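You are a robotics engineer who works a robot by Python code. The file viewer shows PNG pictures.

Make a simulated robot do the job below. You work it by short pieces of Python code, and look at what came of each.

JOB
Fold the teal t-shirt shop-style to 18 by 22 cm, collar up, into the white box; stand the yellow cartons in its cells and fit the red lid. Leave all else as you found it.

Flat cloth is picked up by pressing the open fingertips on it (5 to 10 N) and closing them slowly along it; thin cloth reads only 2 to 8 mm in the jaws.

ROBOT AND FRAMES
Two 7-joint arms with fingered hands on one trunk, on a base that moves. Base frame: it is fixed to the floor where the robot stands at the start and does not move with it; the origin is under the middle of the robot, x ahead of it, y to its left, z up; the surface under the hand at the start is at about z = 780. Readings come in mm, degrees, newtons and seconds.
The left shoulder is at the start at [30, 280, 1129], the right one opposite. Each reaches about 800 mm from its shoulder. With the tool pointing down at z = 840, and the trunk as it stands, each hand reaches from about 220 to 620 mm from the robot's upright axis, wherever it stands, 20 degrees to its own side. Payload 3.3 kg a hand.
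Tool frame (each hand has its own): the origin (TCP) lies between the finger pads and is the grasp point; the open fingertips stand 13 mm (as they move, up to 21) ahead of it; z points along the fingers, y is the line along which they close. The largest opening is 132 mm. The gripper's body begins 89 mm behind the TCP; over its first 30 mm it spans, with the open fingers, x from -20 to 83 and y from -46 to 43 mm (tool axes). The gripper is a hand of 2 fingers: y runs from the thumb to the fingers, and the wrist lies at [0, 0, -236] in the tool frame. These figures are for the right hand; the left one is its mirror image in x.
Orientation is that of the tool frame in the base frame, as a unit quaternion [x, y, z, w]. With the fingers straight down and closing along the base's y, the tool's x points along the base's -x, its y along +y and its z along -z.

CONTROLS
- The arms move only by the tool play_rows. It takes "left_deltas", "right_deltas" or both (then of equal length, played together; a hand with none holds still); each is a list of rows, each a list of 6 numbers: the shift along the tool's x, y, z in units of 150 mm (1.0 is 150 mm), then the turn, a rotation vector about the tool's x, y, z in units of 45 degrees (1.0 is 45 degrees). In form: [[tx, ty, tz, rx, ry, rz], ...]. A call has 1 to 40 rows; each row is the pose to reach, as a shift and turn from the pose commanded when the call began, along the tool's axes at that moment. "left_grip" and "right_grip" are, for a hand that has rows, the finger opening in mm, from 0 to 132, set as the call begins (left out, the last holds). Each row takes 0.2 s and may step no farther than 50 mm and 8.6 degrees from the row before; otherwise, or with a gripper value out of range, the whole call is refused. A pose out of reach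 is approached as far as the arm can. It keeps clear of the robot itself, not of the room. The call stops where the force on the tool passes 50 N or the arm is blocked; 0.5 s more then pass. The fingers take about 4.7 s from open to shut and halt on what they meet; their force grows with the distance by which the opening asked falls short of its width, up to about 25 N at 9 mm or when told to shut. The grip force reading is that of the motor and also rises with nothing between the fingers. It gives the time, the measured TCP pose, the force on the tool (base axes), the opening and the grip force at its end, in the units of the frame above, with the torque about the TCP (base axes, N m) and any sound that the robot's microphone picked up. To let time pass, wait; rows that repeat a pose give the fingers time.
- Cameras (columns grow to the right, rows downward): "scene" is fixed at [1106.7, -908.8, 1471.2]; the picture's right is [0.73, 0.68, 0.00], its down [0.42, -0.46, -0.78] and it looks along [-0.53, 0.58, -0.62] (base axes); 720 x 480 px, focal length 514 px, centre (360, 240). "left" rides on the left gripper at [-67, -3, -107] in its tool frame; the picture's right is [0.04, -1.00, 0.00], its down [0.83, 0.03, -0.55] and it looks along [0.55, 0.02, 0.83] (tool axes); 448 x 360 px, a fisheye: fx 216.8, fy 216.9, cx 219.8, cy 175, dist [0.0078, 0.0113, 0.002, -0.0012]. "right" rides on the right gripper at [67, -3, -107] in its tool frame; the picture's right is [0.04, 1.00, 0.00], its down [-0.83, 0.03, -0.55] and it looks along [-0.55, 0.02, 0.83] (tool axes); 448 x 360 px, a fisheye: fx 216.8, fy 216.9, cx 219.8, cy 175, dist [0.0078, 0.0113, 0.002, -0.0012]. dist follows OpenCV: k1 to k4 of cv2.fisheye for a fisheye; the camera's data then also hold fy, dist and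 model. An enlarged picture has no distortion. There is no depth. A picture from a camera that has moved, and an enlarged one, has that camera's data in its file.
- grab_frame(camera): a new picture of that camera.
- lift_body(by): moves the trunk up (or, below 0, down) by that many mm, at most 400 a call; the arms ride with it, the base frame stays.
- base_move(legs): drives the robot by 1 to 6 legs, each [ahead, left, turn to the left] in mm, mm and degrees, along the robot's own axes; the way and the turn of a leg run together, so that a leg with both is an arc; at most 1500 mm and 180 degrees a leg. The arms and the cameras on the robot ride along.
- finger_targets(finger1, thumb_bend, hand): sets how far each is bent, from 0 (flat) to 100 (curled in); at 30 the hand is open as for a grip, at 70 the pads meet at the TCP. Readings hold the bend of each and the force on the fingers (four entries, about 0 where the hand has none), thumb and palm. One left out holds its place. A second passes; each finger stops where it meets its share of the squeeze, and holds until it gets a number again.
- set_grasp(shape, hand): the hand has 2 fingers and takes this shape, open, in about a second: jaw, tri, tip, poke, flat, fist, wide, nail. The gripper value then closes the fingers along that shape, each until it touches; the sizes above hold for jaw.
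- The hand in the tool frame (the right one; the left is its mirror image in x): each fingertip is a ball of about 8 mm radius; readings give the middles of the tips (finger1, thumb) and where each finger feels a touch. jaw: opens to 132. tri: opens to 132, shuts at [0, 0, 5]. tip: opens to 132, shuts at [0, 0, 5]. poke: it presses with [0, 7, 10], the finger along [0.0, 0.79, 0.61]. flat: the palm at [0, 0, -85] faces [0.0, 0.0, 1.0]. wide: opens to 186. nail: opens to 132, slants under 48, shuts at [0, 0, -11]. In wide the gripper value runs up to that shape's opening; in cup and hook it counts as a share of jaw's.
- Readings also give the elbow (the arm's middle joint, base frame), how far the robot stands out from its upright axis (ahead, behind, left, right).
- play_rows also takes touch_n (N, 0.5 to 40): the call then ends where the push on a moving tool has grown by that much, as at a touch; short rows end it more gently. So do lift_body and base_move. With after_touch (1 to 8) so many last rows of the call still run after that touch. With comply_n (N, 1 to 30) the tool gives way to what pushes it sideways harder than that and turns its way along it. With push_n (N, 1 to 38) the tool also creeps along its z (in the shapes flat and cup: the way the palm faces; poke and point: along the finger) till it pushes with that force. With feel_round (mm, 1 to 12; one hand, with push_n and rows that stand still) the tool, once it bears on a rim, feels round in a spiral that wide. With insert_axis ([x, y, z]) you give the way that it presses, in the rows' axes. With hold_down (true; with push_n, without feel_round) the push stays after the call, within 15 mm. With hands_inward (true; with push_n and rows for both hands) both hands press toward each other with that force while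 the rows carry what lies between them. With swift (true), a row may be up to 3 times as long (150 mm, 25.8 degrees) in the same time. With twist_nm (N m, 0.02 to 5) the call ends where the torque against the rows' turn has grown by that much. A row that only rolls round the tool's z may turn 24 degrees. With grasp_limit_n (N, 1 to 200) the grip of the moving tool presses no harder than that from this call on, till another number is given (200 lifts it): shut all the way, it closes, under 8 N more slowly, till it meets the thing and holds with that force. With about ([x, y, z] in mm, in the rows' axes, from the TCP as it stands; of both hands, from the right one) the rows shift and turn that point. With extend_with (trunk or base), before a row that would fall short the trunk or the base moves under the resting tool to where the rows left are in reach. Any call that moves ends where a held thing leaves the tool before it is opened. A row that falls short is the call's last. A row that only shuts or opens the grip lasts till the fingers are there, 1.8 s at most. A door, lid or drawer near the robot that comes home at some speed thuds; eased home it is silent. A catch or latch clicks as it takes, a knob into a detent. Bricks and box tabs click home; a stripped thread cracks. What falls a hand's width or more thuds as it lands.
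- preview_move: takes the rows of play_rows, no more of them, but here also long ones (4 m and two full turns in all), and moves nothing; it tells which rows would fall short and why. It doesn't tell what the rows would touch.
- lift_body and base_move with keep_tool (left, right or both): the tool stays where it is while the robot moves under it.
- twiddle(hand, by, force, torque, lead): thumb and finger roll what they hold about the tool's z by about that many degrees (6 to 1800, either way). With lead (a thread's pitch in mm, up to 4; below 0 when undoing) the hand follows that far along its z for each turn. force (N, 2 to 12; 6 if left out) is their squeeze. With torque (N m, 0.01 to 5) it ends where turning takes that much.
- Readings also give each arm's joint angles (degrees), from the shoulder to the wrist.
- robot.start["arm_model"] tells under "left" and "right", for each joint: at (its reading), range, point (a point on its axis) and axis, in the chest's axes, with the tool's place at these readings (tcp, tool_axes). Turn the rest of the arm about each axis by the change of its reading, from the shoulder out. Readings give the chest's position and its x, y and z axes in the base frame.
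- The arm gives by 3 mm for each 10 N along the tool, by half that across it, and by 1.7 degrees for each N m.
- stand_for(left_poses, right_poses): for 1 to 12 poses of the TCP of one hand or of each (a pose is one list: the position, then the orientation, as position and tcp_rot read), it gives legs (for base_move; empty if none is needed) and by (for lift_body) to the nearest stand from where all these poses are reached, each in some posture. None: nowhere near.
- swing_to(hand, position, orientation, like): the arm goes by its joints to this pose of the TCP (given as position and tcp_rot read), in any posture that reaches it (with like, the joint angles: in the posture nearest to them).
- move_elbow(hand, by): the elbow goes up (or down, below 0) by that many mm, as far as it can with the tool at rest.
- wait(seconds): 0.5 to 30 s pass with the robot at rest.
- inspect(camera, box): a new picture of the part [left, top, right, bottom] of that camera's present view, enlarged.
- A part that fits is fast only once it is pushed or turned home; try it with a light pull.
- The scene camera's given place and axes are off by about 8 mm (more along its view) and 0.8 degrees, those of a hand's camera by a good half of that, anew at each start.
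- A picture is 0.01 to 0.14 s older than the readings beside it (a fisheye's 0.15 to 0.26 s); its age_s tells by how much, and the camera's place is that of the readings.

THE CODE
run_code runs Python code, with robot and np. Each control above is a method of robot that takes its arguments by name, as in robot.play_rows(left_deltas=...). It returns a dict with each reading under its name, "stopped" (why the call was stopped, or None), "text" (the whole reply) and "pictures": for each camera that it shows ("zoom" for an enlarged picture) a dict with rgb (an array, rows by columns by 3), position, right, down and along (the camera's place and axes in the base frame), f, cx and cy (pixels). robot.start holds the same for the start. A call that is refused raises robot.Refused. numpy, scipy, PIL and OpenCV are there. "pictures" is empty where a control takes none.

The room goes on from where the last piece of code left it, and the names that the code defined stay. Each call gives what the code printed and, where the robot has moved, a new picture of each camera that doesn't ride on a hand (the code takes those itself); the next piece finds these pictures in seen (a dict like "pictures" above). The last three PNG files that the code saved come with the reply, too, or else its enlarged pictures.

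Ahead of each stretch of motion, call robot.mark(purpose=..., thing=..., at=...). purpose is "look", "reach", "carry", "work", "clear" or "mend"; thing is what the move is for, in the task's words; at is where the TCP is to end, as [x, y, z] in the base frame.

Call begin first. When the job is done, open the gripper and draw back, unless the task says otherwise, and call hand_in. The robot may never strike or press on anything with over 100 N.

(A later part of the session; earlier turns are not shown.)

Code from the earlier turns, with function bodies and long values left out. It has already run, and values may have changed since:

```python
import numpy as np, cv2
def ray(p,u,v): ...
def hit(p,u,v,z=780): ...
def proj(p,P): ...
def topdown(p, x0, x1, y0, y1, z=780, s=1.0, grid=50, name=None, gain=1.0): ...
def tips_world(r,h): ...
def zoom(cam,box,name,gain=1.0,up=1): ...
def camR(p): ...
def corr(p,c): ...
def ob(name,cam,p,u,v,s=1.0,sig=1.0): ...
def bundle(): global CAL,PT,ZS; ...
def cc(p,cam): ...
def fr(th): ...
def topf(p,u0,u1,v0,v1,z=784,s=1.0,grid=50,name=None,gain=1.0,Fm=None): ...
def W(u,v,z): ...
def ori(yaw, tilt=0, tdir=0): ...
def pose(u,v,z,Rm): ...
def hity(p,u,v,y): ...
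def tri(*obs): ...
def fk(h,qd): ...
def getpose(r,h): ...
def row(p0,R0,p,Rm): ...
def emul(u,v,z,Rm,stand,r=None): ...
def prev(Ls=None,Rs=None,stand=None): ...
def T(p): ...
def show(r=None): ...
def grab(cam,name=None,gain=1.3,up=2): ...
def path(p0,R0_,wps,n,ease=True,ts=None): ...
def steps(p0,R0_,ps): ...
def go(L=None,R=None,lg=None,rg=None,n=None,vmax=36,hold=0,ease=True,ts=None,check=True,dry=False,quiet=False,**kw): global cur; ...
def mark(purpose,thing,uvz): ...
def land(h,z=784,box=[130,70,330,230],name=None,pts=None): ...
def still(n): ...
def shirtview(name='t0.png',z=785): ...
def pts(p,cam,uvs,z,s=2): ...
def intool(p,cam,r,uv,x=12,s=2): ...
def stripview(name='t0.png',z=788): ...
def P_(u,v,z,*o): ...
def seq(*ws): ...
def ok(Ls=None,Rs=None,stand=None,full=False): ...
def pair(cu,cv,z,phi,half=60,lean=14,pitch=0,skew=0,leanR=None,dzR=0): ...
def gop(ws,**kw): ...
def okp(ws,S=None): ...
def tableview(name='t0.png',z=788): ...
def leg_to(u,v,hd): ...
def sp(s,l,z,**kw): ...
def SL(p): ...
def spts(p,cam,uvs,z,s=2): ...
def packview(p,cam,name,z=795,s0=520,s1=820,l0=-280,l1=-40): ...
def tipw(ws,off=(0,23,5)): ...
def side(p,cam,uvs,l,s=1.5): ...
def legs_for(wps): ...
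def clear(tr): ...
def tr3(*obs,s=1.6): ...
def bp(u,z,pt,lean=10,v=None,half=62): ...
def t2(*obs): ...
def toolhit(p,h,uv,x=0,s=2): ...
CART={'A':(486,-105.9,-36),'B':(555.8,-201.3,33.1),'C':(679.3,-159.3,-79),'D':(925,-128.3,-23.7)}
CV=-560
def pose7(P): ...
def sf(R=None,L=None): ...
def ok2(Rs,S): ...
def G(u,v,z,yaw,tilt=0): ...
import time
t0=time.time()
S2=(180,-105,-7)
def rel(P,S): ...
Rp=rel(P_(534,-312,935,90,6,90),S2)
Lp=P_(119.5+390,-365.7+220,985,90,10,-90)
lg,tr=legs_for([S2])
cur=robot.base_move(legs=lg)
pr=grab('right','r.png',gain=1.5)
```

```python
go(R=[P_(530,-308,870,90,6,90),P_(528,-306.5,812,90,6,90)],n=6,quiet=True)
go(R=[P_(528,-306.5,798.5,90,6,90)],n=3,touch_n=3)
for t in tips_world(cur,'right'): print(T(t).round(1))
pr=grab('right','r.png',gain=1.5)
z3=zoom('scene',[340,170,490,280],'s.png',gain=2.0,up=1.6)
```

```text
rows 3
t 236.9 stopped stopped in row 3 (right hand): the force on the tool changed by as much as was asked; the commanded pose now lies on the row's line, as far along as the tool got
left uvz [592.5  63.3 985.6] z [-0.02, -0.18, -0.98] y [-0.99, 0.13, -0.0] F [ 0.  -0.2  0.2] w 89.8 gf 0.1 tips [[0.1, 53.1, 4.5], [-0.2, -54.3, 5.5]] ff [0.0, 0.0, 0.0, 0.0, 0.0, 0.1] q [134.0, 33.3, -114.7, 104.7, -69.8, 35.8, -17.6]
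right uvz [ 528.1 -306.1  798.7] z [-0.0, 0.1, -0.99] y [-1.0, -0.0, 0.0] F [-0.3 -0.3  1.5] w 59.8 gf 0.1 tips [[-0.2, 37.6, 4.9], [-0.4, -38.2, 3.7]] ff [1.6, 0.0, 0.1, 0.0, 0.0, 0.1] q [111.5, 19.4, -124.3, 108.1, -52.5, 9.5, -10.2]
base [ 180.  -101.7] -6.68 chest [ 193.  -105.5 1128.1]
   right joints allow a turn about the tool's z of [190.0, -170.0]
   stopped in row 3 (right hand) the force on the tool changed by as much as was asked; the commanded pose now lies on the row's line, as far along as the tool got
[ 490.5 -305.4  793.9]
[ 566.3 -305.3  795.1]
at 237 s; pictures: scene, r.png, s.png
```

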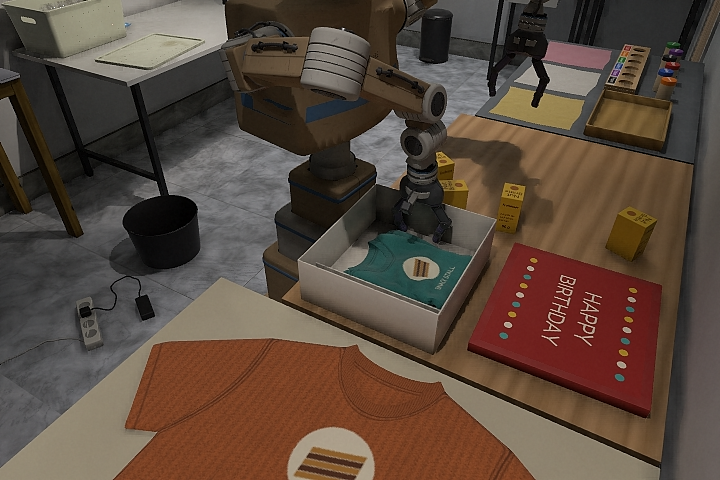

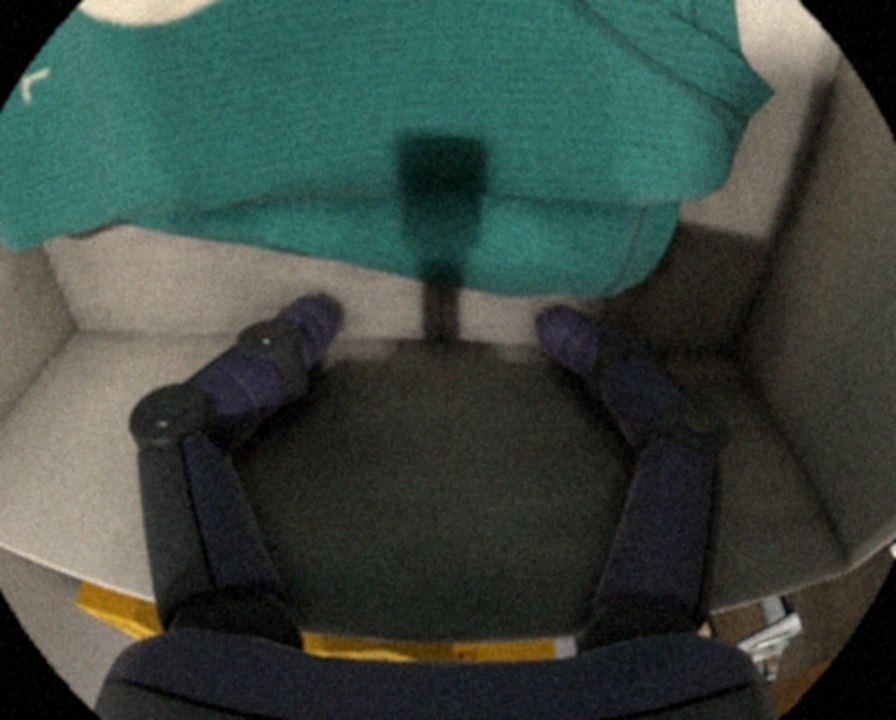

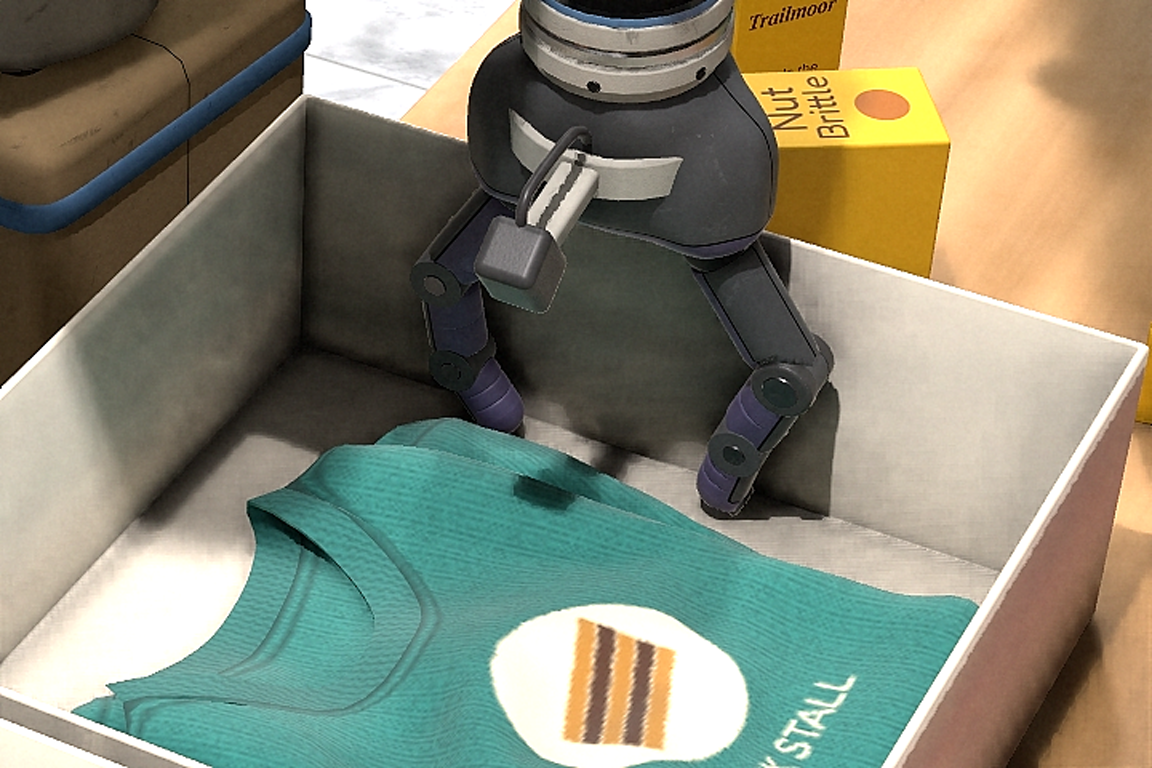

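```python
mark('work','teal t-shirt',(528,-342,800))
go(R=[P_(528,-312,800.3,90,5,90),P_(528,-342,800.3,90,0,90)],n=6)
pr=grab('right','r.png',gain=1.5)
z3=zoom('scene',[330,190,490,315],'s.png',gain=2.0,up=1.6)
```

```text
rows 6
t 238.6 stopped None
left uvz [592.5  63.3 985.6] z [-0.02, -0.18, -0.98] y [-0.99, 0.13, -0.0] F [ 0.  -0.2  0.2] w 89.8 gf 0.0 tips [[0.1, 53.1, 4.5], [-0.2, -54.3, 5.5]] ff [0.1, 0.0, 0.1, 0.0, 0.1, 0.0] q [134.0, 33.3, -114.7, 104.7, -69.8, 35.8, -17.5]
right uvz [ 528.7 -341.1  800.5] z [-0.0, 0.0, -1.0] y [-1.0, -0.0, 0.0] F [-0.7  0.4  0.1] w 60.3 gf 0.1 tips [[-0.2, 37.6, 4.9], [-0.4, -38.2, 3.7]] ff [0.0, 0.1, 0.0, 0.0, 0.0, 0.1] q [113.3, 19.3, -126.4, 108.1, -56.4, 9.8, -11.4]
base [ 180.  -101.7] -6.68 chest [ 193.2 -105.4 1128.1]
   right joints allow a turn about the tool's z of [190.0, -160.0]
at 239 s; pictures: scene, r.png, s.png
```

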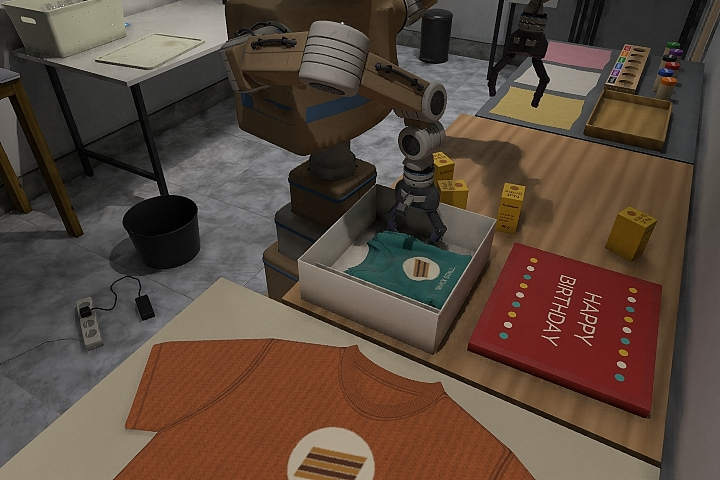

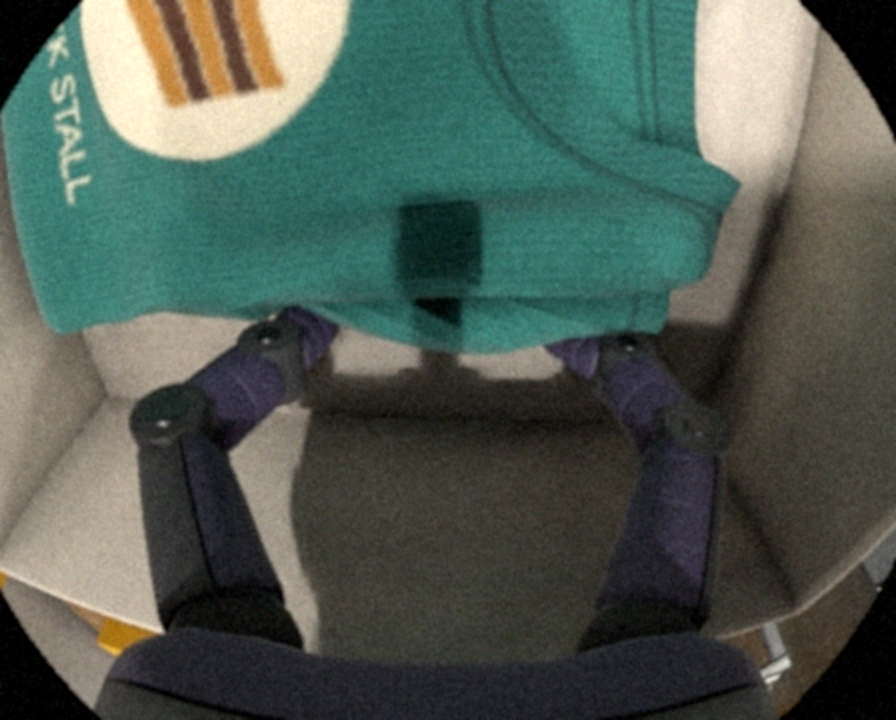

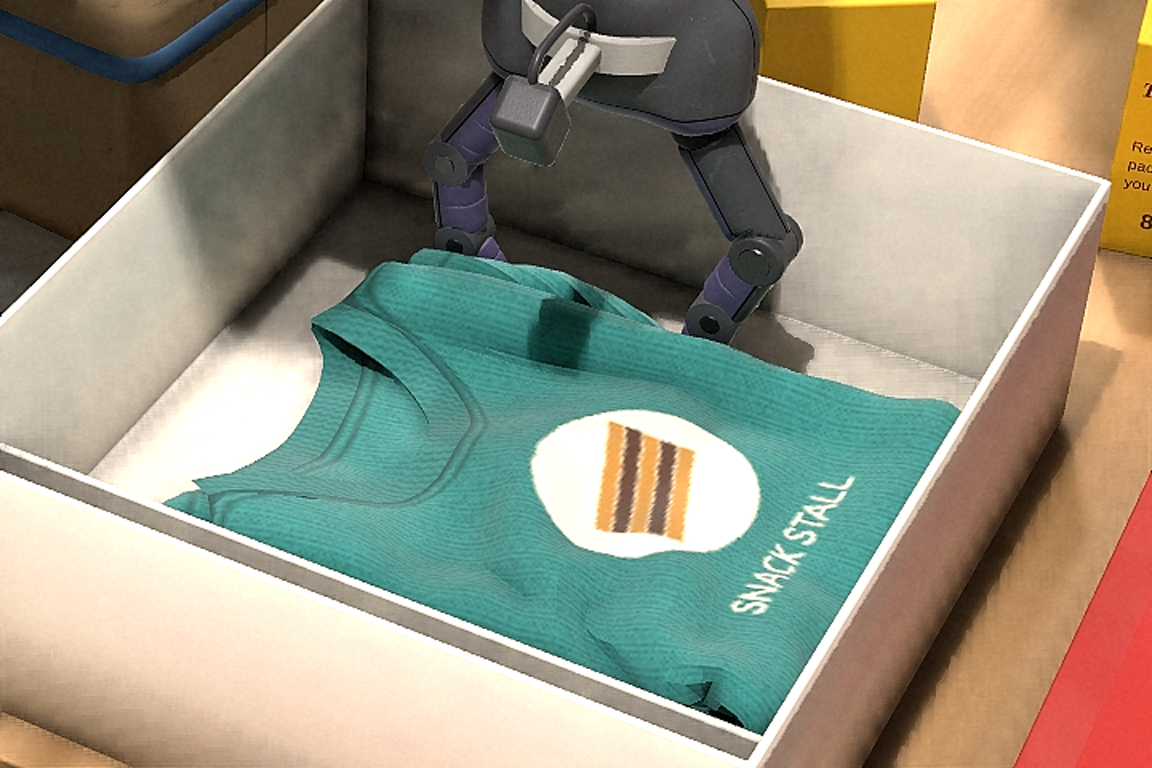

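```python
go(R=[P_(528,-354,800.3,90,0,90)],n=3,quiet=True)
pr0=grab('right','r2.png',gain=1.5)
mark('clear','teal t-shirt',(528,-316,835))
go(R=[P_(528,-328,803,90,3,90),P_(528,-316,835,90,4,90)],n=5)
pr=grab('right','r.png',gain=1.5)
z3=zoom('scene',[330,190,490,315],'s.png',gain=2.0,up=1.6)
```

```text
rows 5
t 241.0 stopped None
left uvz [592.4  63.5 985.6] z [-0.02, -0.18, -0.98] y [-0.99, 0.13, -0.0] F [0.  0.  0.2] w 89.8 gf 0.0 tips [[0.1, 53.1, 4.5], [-0.2, -54.3, 5.5]] ff [0.0, 0.0, 0.0, 0.0, 0.1, 0.0] q [134.0, 33.3, -114.7, 104.7, -69.8, 35.8, -17.6]
right uvz [ 527.3 -316.2  834.9] z [0.01, 0.06, -1.0] y [-1.0, -0.0, -0.01] F [-0.5  0.2 -0.3] w 60.4 gf 0.0 tips [[-0.2, 37.6, 4.9], [-0.4, -38.2, 3.7]] ff [0.0, 0.0, 0.1, 0.1, 0.1, 0.0] q [116.6, 20.4, -121.6, 110.6, -57.4, 13.1, -8.7]
base [ 180.  -101.7] -6.68 chest [ 193.  -105.4 1128.1]
   right joints allow a turn about the tool's z of [180.0, -170.0]
at 241 s; pictures: scene, r2.png, r.png, s.png
```

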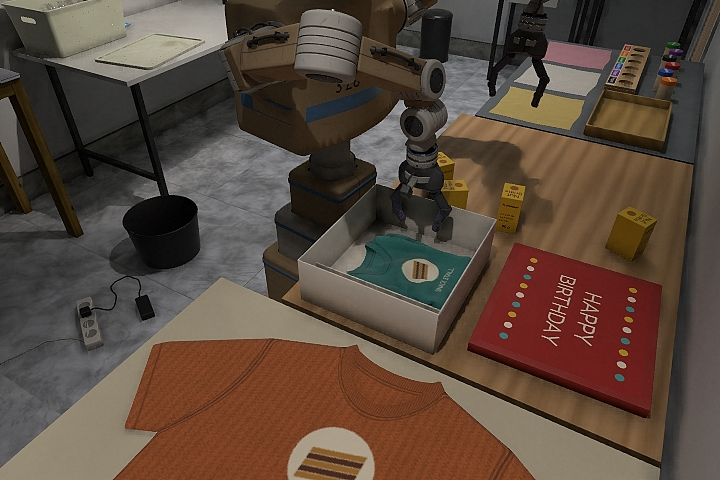

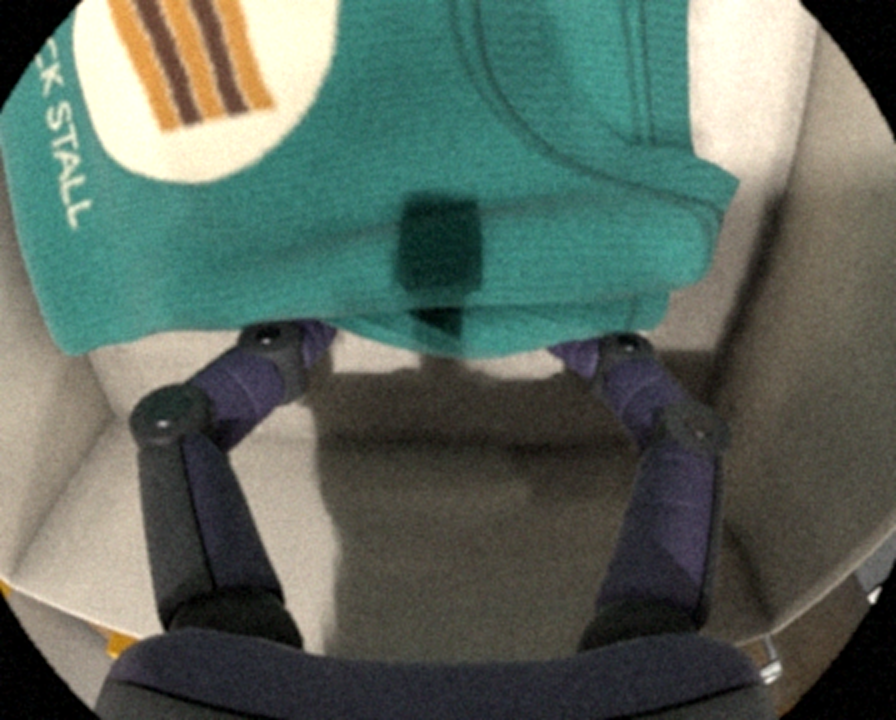

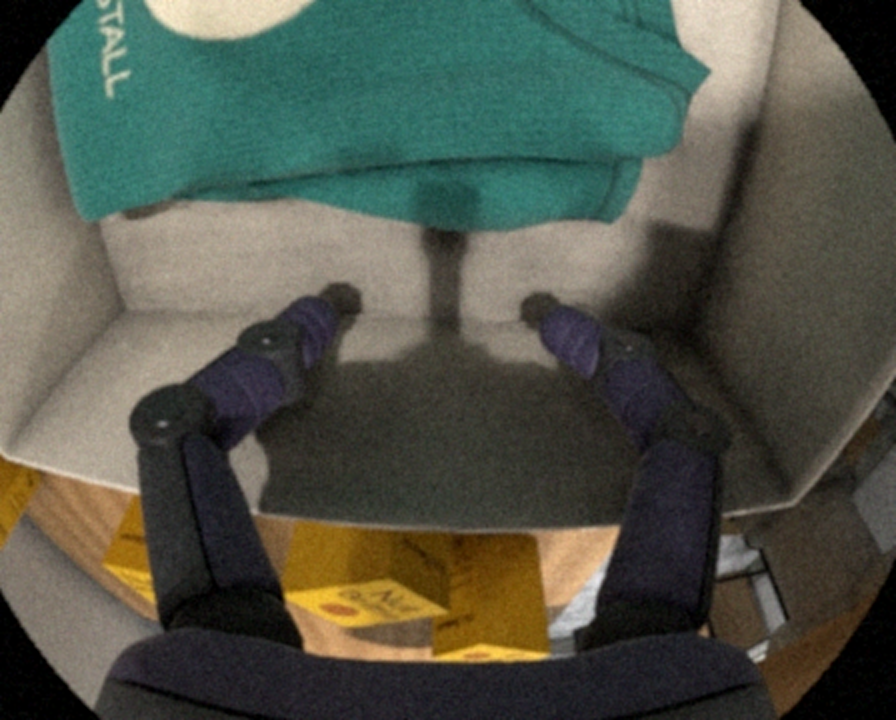

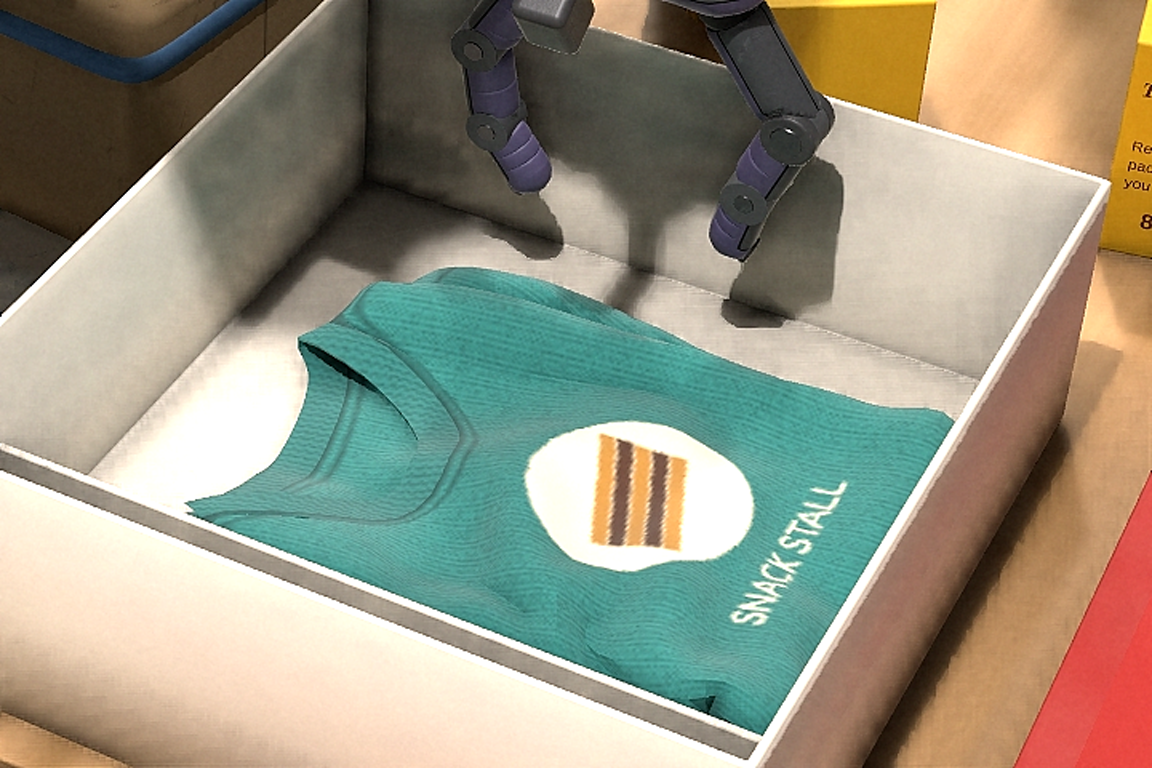

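```python
topf(cc(pr,'right'),420,700,-440,-280,z=797,s=3,grid=20,name='r2.png',gain=2.0)
print('hem edge'); pts(pr,'right',[(615,222),(500,230),(400,219),(290,200)],797)
print('top edge'); pts(pr,'right',[(660,157),(480,156),(260,180),(88,222)],805)
print('collar pt',t2((pr,'right',711,70,2),(z3,'scene',299,342,1.6)))
print('right collar pt'); pts(z3,'scene',[(186,503)],800,1.6)
```

```text
hem edge
(615, 222) [ 466.5 -342.1  797. ]
(500, 230) [ 507.4 -335.1  797. ]
(400, 219) [ 541.7 -337.5  797. ]
(290, 200) [ 580.  -344.6  797. ]
top edge
(660, 157) [ 458.9 -369.3  805. ]
(480, 156) [ 517.  -362.1  805. ]
(260, 180) [ 586.8 -354.4  805. ]
(88, 222) [ 667.7 -345.3  805. ]
collar pt (array([ 444.4, -402.1,  797.9]), array([2., 2.]))
right collar pt
(186, 503) [ 456.4 -495.3  800. ]
at 241 s; pictures: r2.png
```

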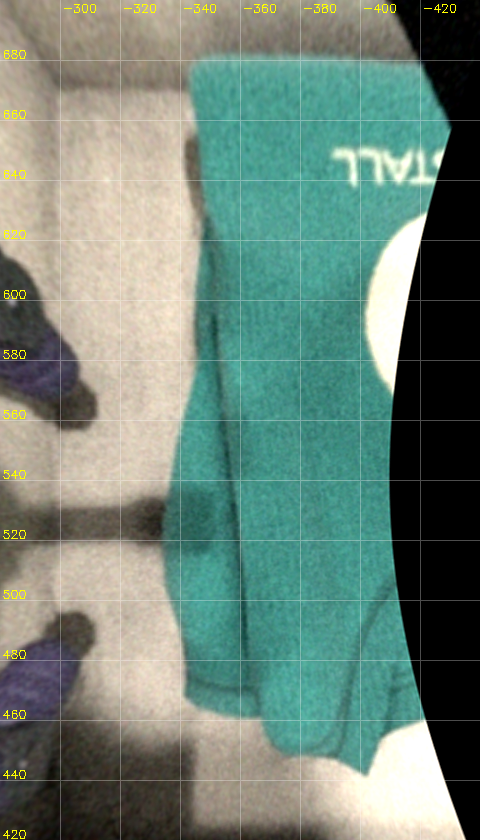

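```python
pl=grab('left','l.png',gain=1.5)
q=cc(pl,'left'); print(proj(q,W(546,-450,800)))
z4=zoom('right',[60,0,400,130],'r2.png',gain=1.6,up=1.8)
```

```text
[233.4 253.9]
at 241 s; pictures: l.png, r2.png
```

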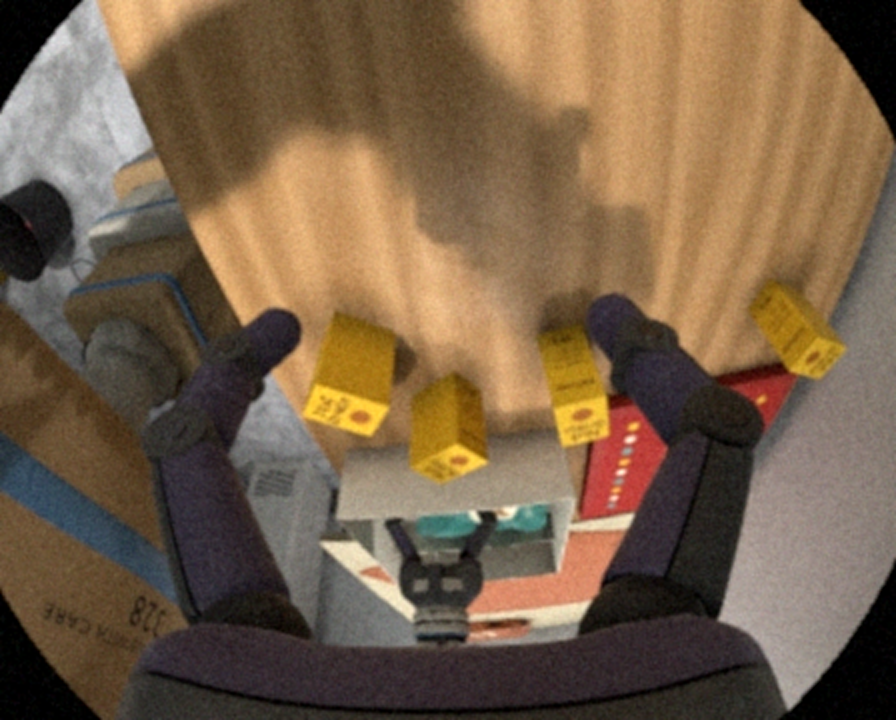

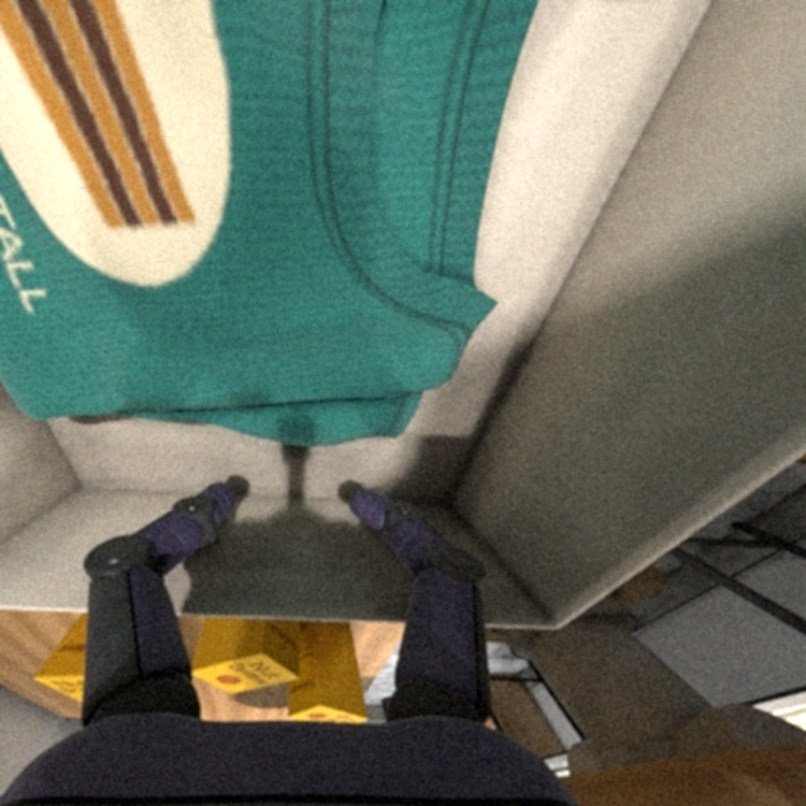

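```python
mark('work','teal t-shirt',(519,-366,800))
go(R=[P_(521,-318,812,90,2,90),P_(519,-326,800.5,90,0,90),P_(519,-366,800.5,90,15,-90)],rg=24,n=12,ts=[0,0.3,0.48,1])
pr0=grab('right','r2.png',gain=1.5)
z3=zoom('scene',[330,190,490,315],'s.png',gain=2.0,up=1.6)
```

```text
rows 12
t 244.3 stopped None
left uvz [592.5  63.7 985.5] z [-0.02, -0.18, -0.98] y [-0.99, 0.13, -0.0] F [ 0.1 -0.1  0.3] w 89.8 gf 0.0 tips [[0.1, 53.1, 4.5], [-0.2, -54.3, 5.5]] ff [0.0, 0.0, 0.0, 0.0, 0.0, 0.0] q [133.9, 33.3, -114.7, 104.7, -69.8, 35.7, -17.5]
right uvz [ 518.6 -365.8  800.6] z [-0.0, -0.25, -0.97] y [-1.0, -0.0, 0.0] F [-0.6  0.4  0. ] w 25.1 gf 0.1 tips [[-0.2, 18.6, 5.0], [-0.7, -19.7, 4.1]] ff [0.0, 0.0, 0.0, 0.0, 0.1, 0.0] q [113.8, 8.5, -128.5, 107.4, -65.7, 9.5, -4.2]
base [ 180.  -101.7] -6.68 chest [ 193.1 -105.2 1128.3]
   right joints allow a turn about the tool's z of [180.0, -170.0]
at 244 s; pictures: scene, r2.png, s.png
```

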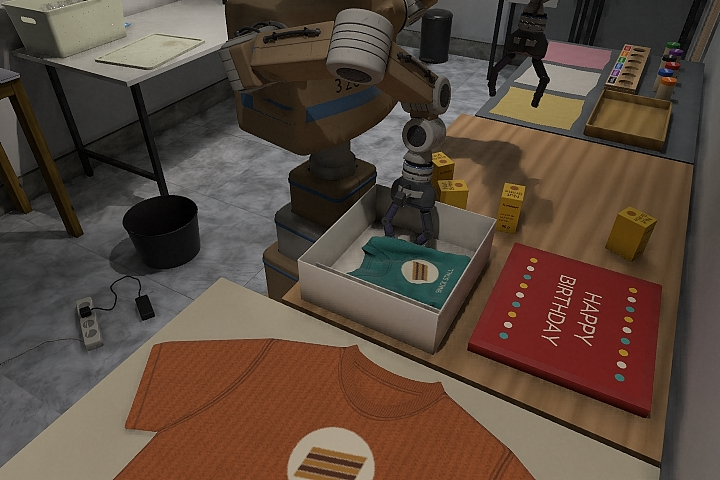

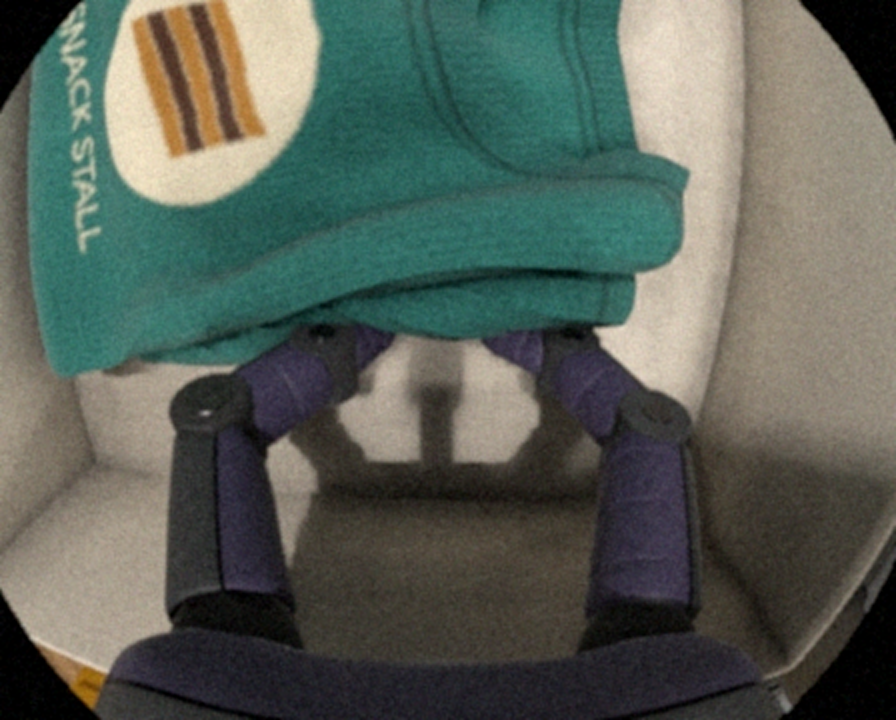

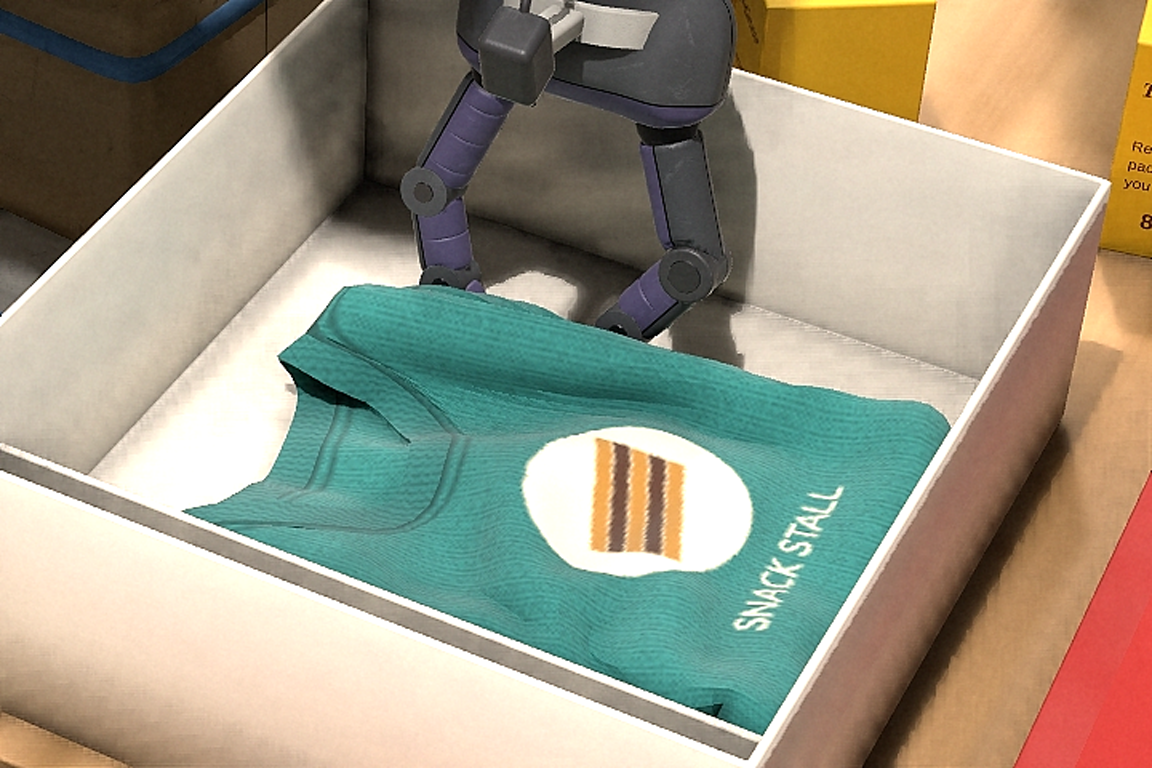

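```python
mark('clear','teal t-shirt',(530,-314,905))
go(R=[P_(519,-338,802,90,6,-90),P_(522,-320,835,90,0,90),P_(530,-314,905,86,0,90)],n=9,ts=[0,0.3,0.58,1])
pr=grab('right','r.png',gain=1.5)
topf(cc(pr,'right'),420,700,-460,-280,z=797,s=3,grid=20,name='r2.png',gain=2.0)
z3=zoom('scene',[330,190,490,315],'s.png',gain=2.0,up=1.6)
```

```text
rows 9
t 246.5 stopped None
left uvz [592.4  63.6 985.5] z [-0.02, -0.18, -0.98] y [-0.99, 0.13, -0.0] F [ 0.2 -0.   0.2] w 89.8 gf 0.0 tips [[0.1, 53.1, 4.5], [-0.2, -54.3, 5.5]] ff [0.1, 0.0, 0.0, 0.0, 0.0, 0.0] q [134.0, 33.3, -114.7, 104.7, -69.9, 35.8, -17.6]
right uvz [ 530.8 -314.5  904.7] z [-0.01, -0.0, -1.0] y [-1.0, 0.07, 0.01] F [-0.5  0.1 -0.4] w 25.1 gf 0.0 tips [[-0.2, 18.6, 5.0], [-0.7, -19.7, 4.1]] ff [0.1, 0.0, 0.1, 0.1, 0.0, 0.0] q [126.2, 17.2, -117.9, 108.0, -64.2, 25.3, -3.9]
base [ 180.  -101.7] -6.68 chest [ 193.  -105.3 1127.8]
   right joints allow a turn about the tool's z of [180.0, -170.0]
at 247 s; pictures: scene, r.png, r2.png, s.png
```

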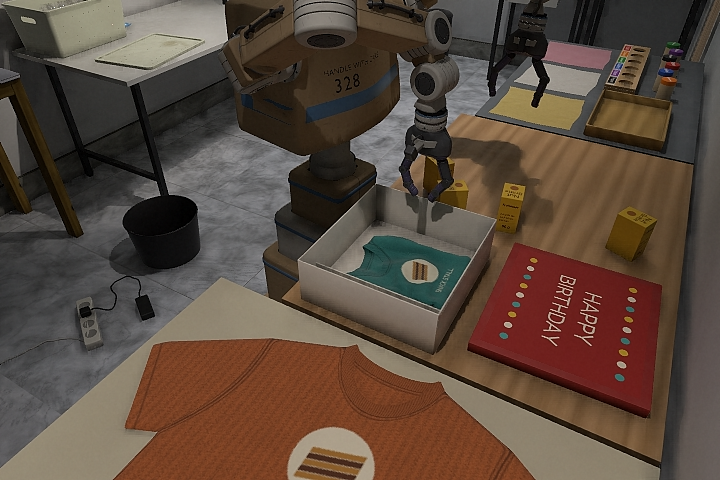

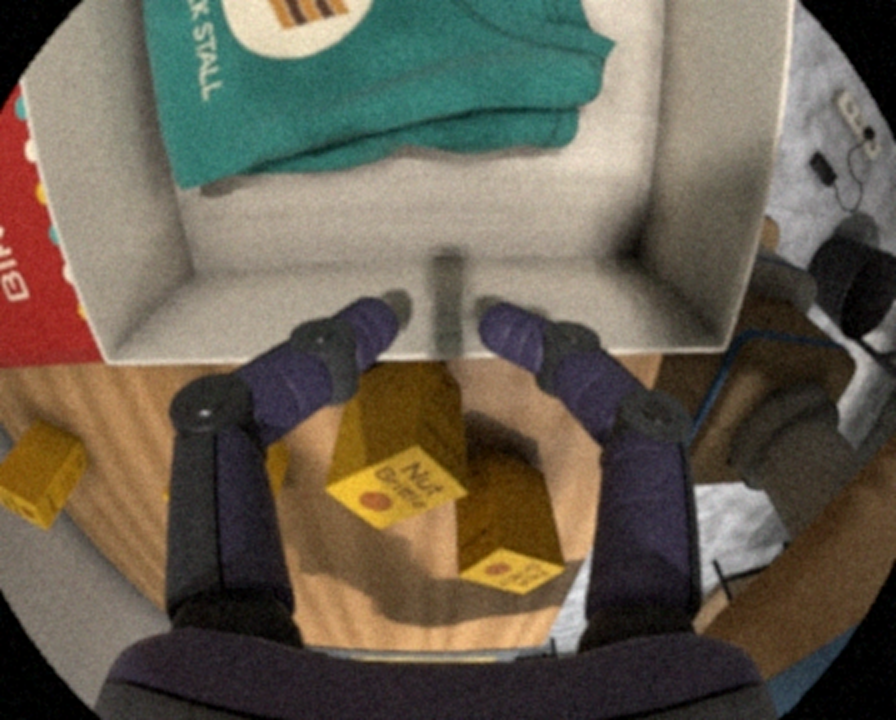

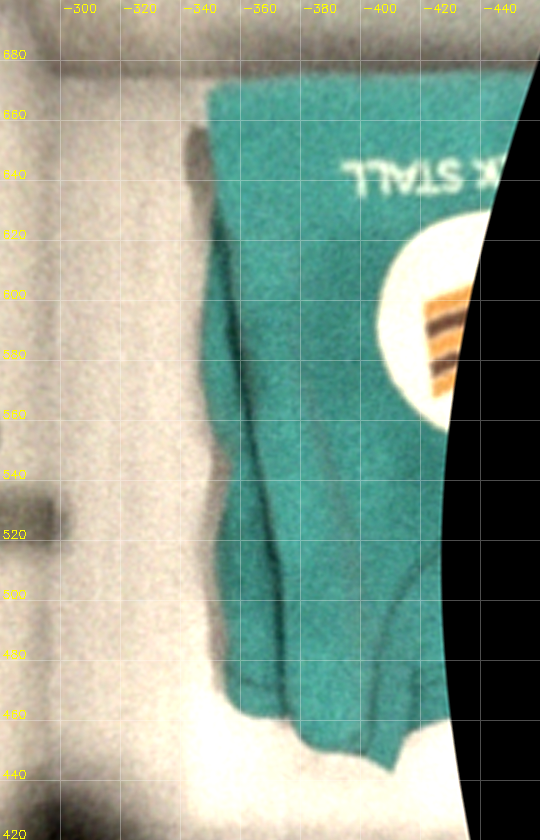

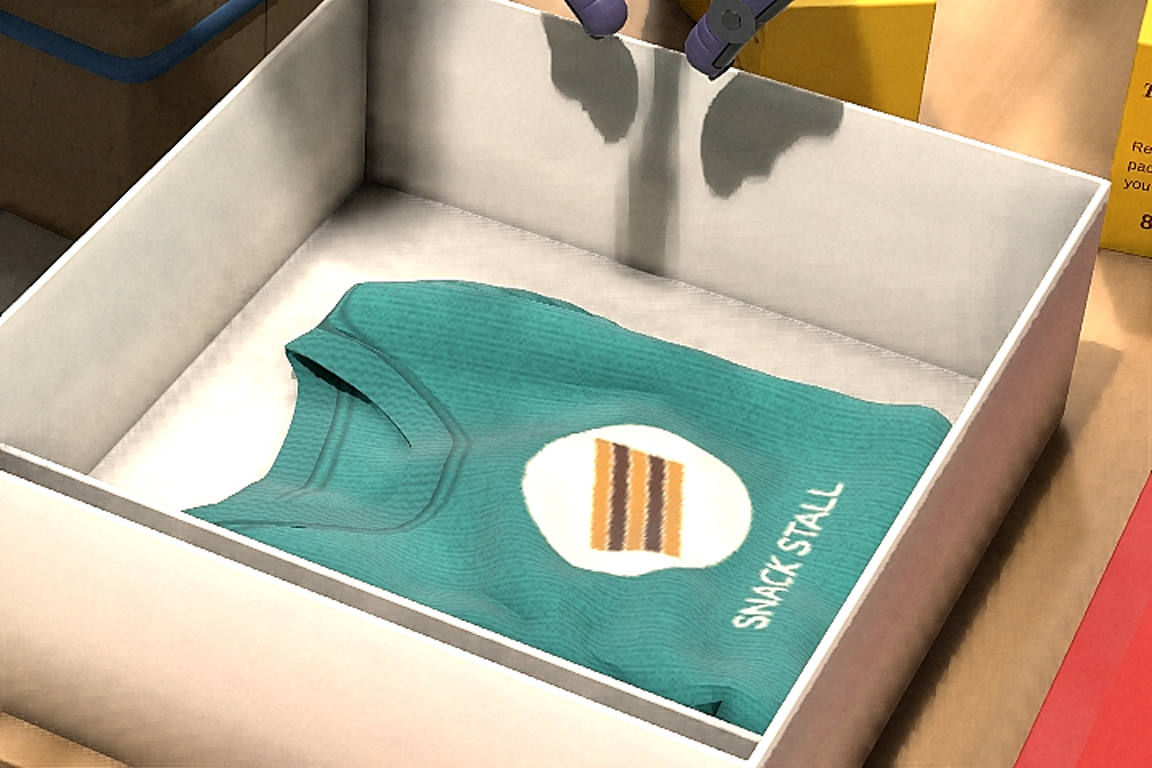

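```python
u,v,y=CART['B']
mark('reach','yellow carton',(u,v,864))
go(R=[G(545,-260,922,58),G(u,v,908,y)],rg=64)
pr=grab('right','r.png',gain=1.4)
zc=zoom('right',[150,50,300,200],'r2.png',gain=1.3,up=2)
```

```text
rows 9
t 248.8 stopped None
left uvz [592.6  64.  985.4] z [-0.02, -0.18, -0.98] y [-0.99, 0.13, -0.0] F [ 0.1 -0.2  0.4] w 89.8 gf 0.0 tips [[0.1, 53.1, 4.5], [-0.2, -54.3, 5.5]] ff [0.0, 0.0, 0.1, 0.0, 0.0, 0.0] q [134.0, 33.3, -114.6, 104.7, -69.9, 35.8, -17.5]
right uvz [ 555.9 -200.4  907.9] z [0.0, -0.01, -1.0] y [-0.55, 0.84, -0.01] F [-0.9  0.2 -0.1] w 63.3 gf 0.1 tips [[-0.8, 38.4, 5.3], [0.5, -40.7, 4.2]] ff [0.1, 0.0, 0.1, 0.1, 0.0, 0.0] q [120.1, -3.1, -109.1, 86.6, -71.2, 28.1, 49.9]
base [ 180.  -101.7] -6.68 chest [ 193.3 -104.4 1127.8]
   right joints allow a turn about the tool's z of [120.0, -220.0]
at 249 s; pictures: scene, r.png, r2.png
```

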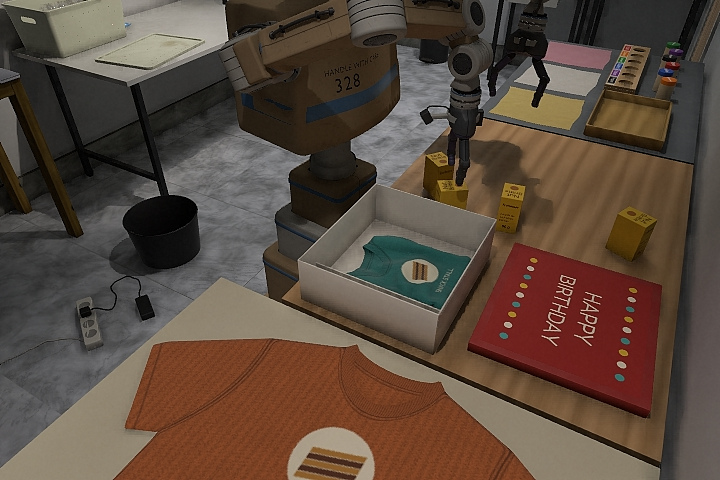

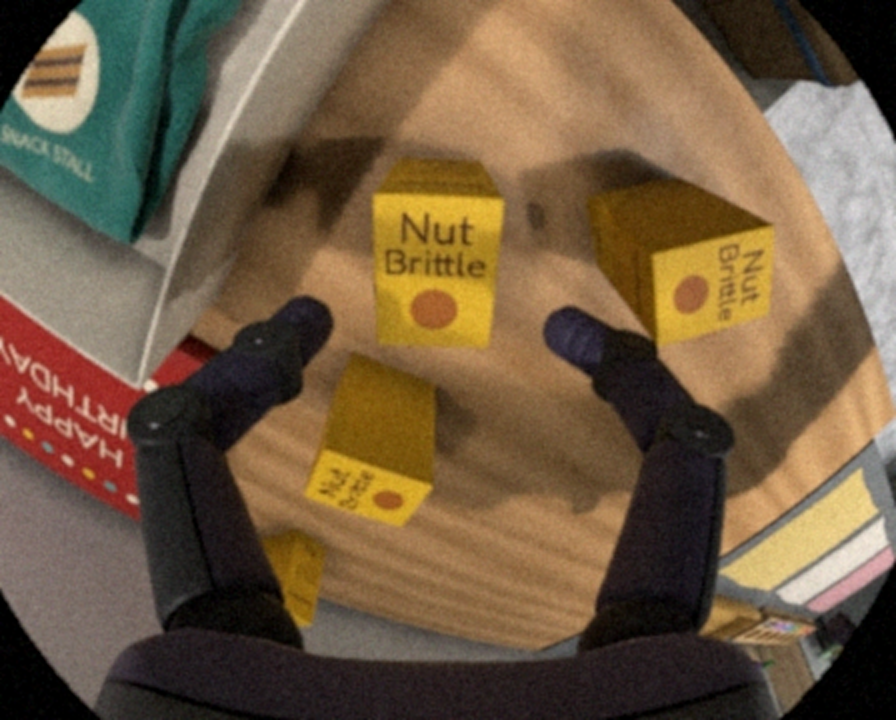

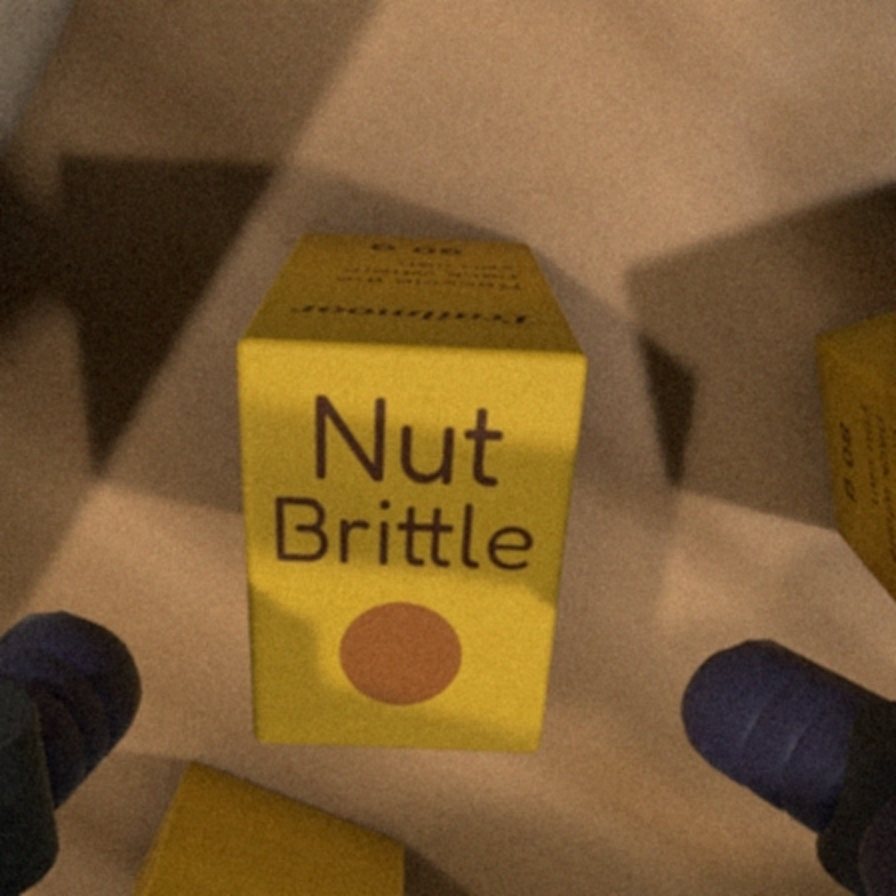

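```python
def quad(p,cam,uvs,z,s=2):
    Q=np.array([T(hit(cc(p,cam),(a+.5)/s-.5,(b+.5)/s-.5,z)) for a,b in uvs])[:,:2]
    e1=(Q[1]-Q[0]+Q[2]-Q[3])/2; e2=(Q[3]-Q[0]+Q[2]-Q[1])/2
    print('centre',Q.mean(0).round(1),'e1',np.linalg.norm(e1).round(1),np.degrees(np.arctan2(e1[1],e1[0])).round(1),'e2',np.linalg.norm(e2).round(1),np.degrees(np.arctan2(e2[1],e2[0])).round(1))
    return Q
quad(zc,'right',[(237,339),(587,354),(538,752),(255,743)],869.5,2)
pts(zc,'right',[(303,235),(528,245)],781,2)
quad(pr,'right',[(651,251),(773,225),(768,315),(658,345)],869.5,2)
quad(pr,'right',[(323,450),(433,485),(405,527),(305,495)],869.5,2)
print(toolhit(zc,'right',(141,690),x=0),toolhit(zc,'right',(682,705),x=0))
```

```text
centre [ 555.3 -202.4] e1 44.4 123.2 e2 60.7 32.9
(303, 235) [ 542.4 -236.8  781. ]
(528, 245) [ 518.5 -200.2  781. ]
centre [ 486.9 -107.3] e1 59.8 141.9 e2 44.6 54.1
centre [ 678.9 -161.8] e1 61.1 99.7 e2 43.7 11.5
[  0.  -31.5   4.6] [ 0.  32.2  5.5]
at 249 s; pictures: none, as the robot has not moved
```

```python
u,v,y=555.3,-202.4,33.0
go(R=[G(u,v,864.5,y)],rg=56,n=4,quiet=True)
cur=robot.play_rows(right_deltas=still(1),right_grip=30,grasp_limit_n=14); show()
zc=zoom('right',[130,40,320,230],'r2.png',gain=1.3,up=2)
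z3=zoom('scene',[410,130,530,230],'s.png',gain=2.0,up=1.3)
```

```text
t 251.1 stopped None
left uvz [592.5  63.9 985.5] z [-0.02, -0.18, -0.98] y [-0.99, 0.13, -0.0] F [ 0.  -0.2  0.3] w 89.8 gf 0.1 tips [[0.1, 53.1, 4.5], [-0.2, -54.3, 5.5]] ff [0.0, 0.0, 0.0, 0.1, 0.1, 0.0] q [134.0, 33.3, -114.6, 104.7, -69.9, 35.8, -17.5]
right uvz [ 555.4 -202.3  864. ] z [0.0, 0.01, -1.0] y [-0.55, 0.84, 0.0] F [-0.5  0.2 -0.2] w 40.5 gf 14.2 tips [[0.3, 27.8, 5.3], [0.5, -26.7, 4.1]] ff [12.4, 0.0, 0.0, 0.0, 12.5, 0.0] q [114.2, -2.4, -111.0, 88.3, -68.2, 21.6, 51.1]
base [ 180.  -101.7] -6.68 chest [ 193.3 -104.6 1127.8]
   right joints allow a turn about the tool's z of [120.0, -180.0]
at 251 s; pictures: scene, r2.png, s.png
```

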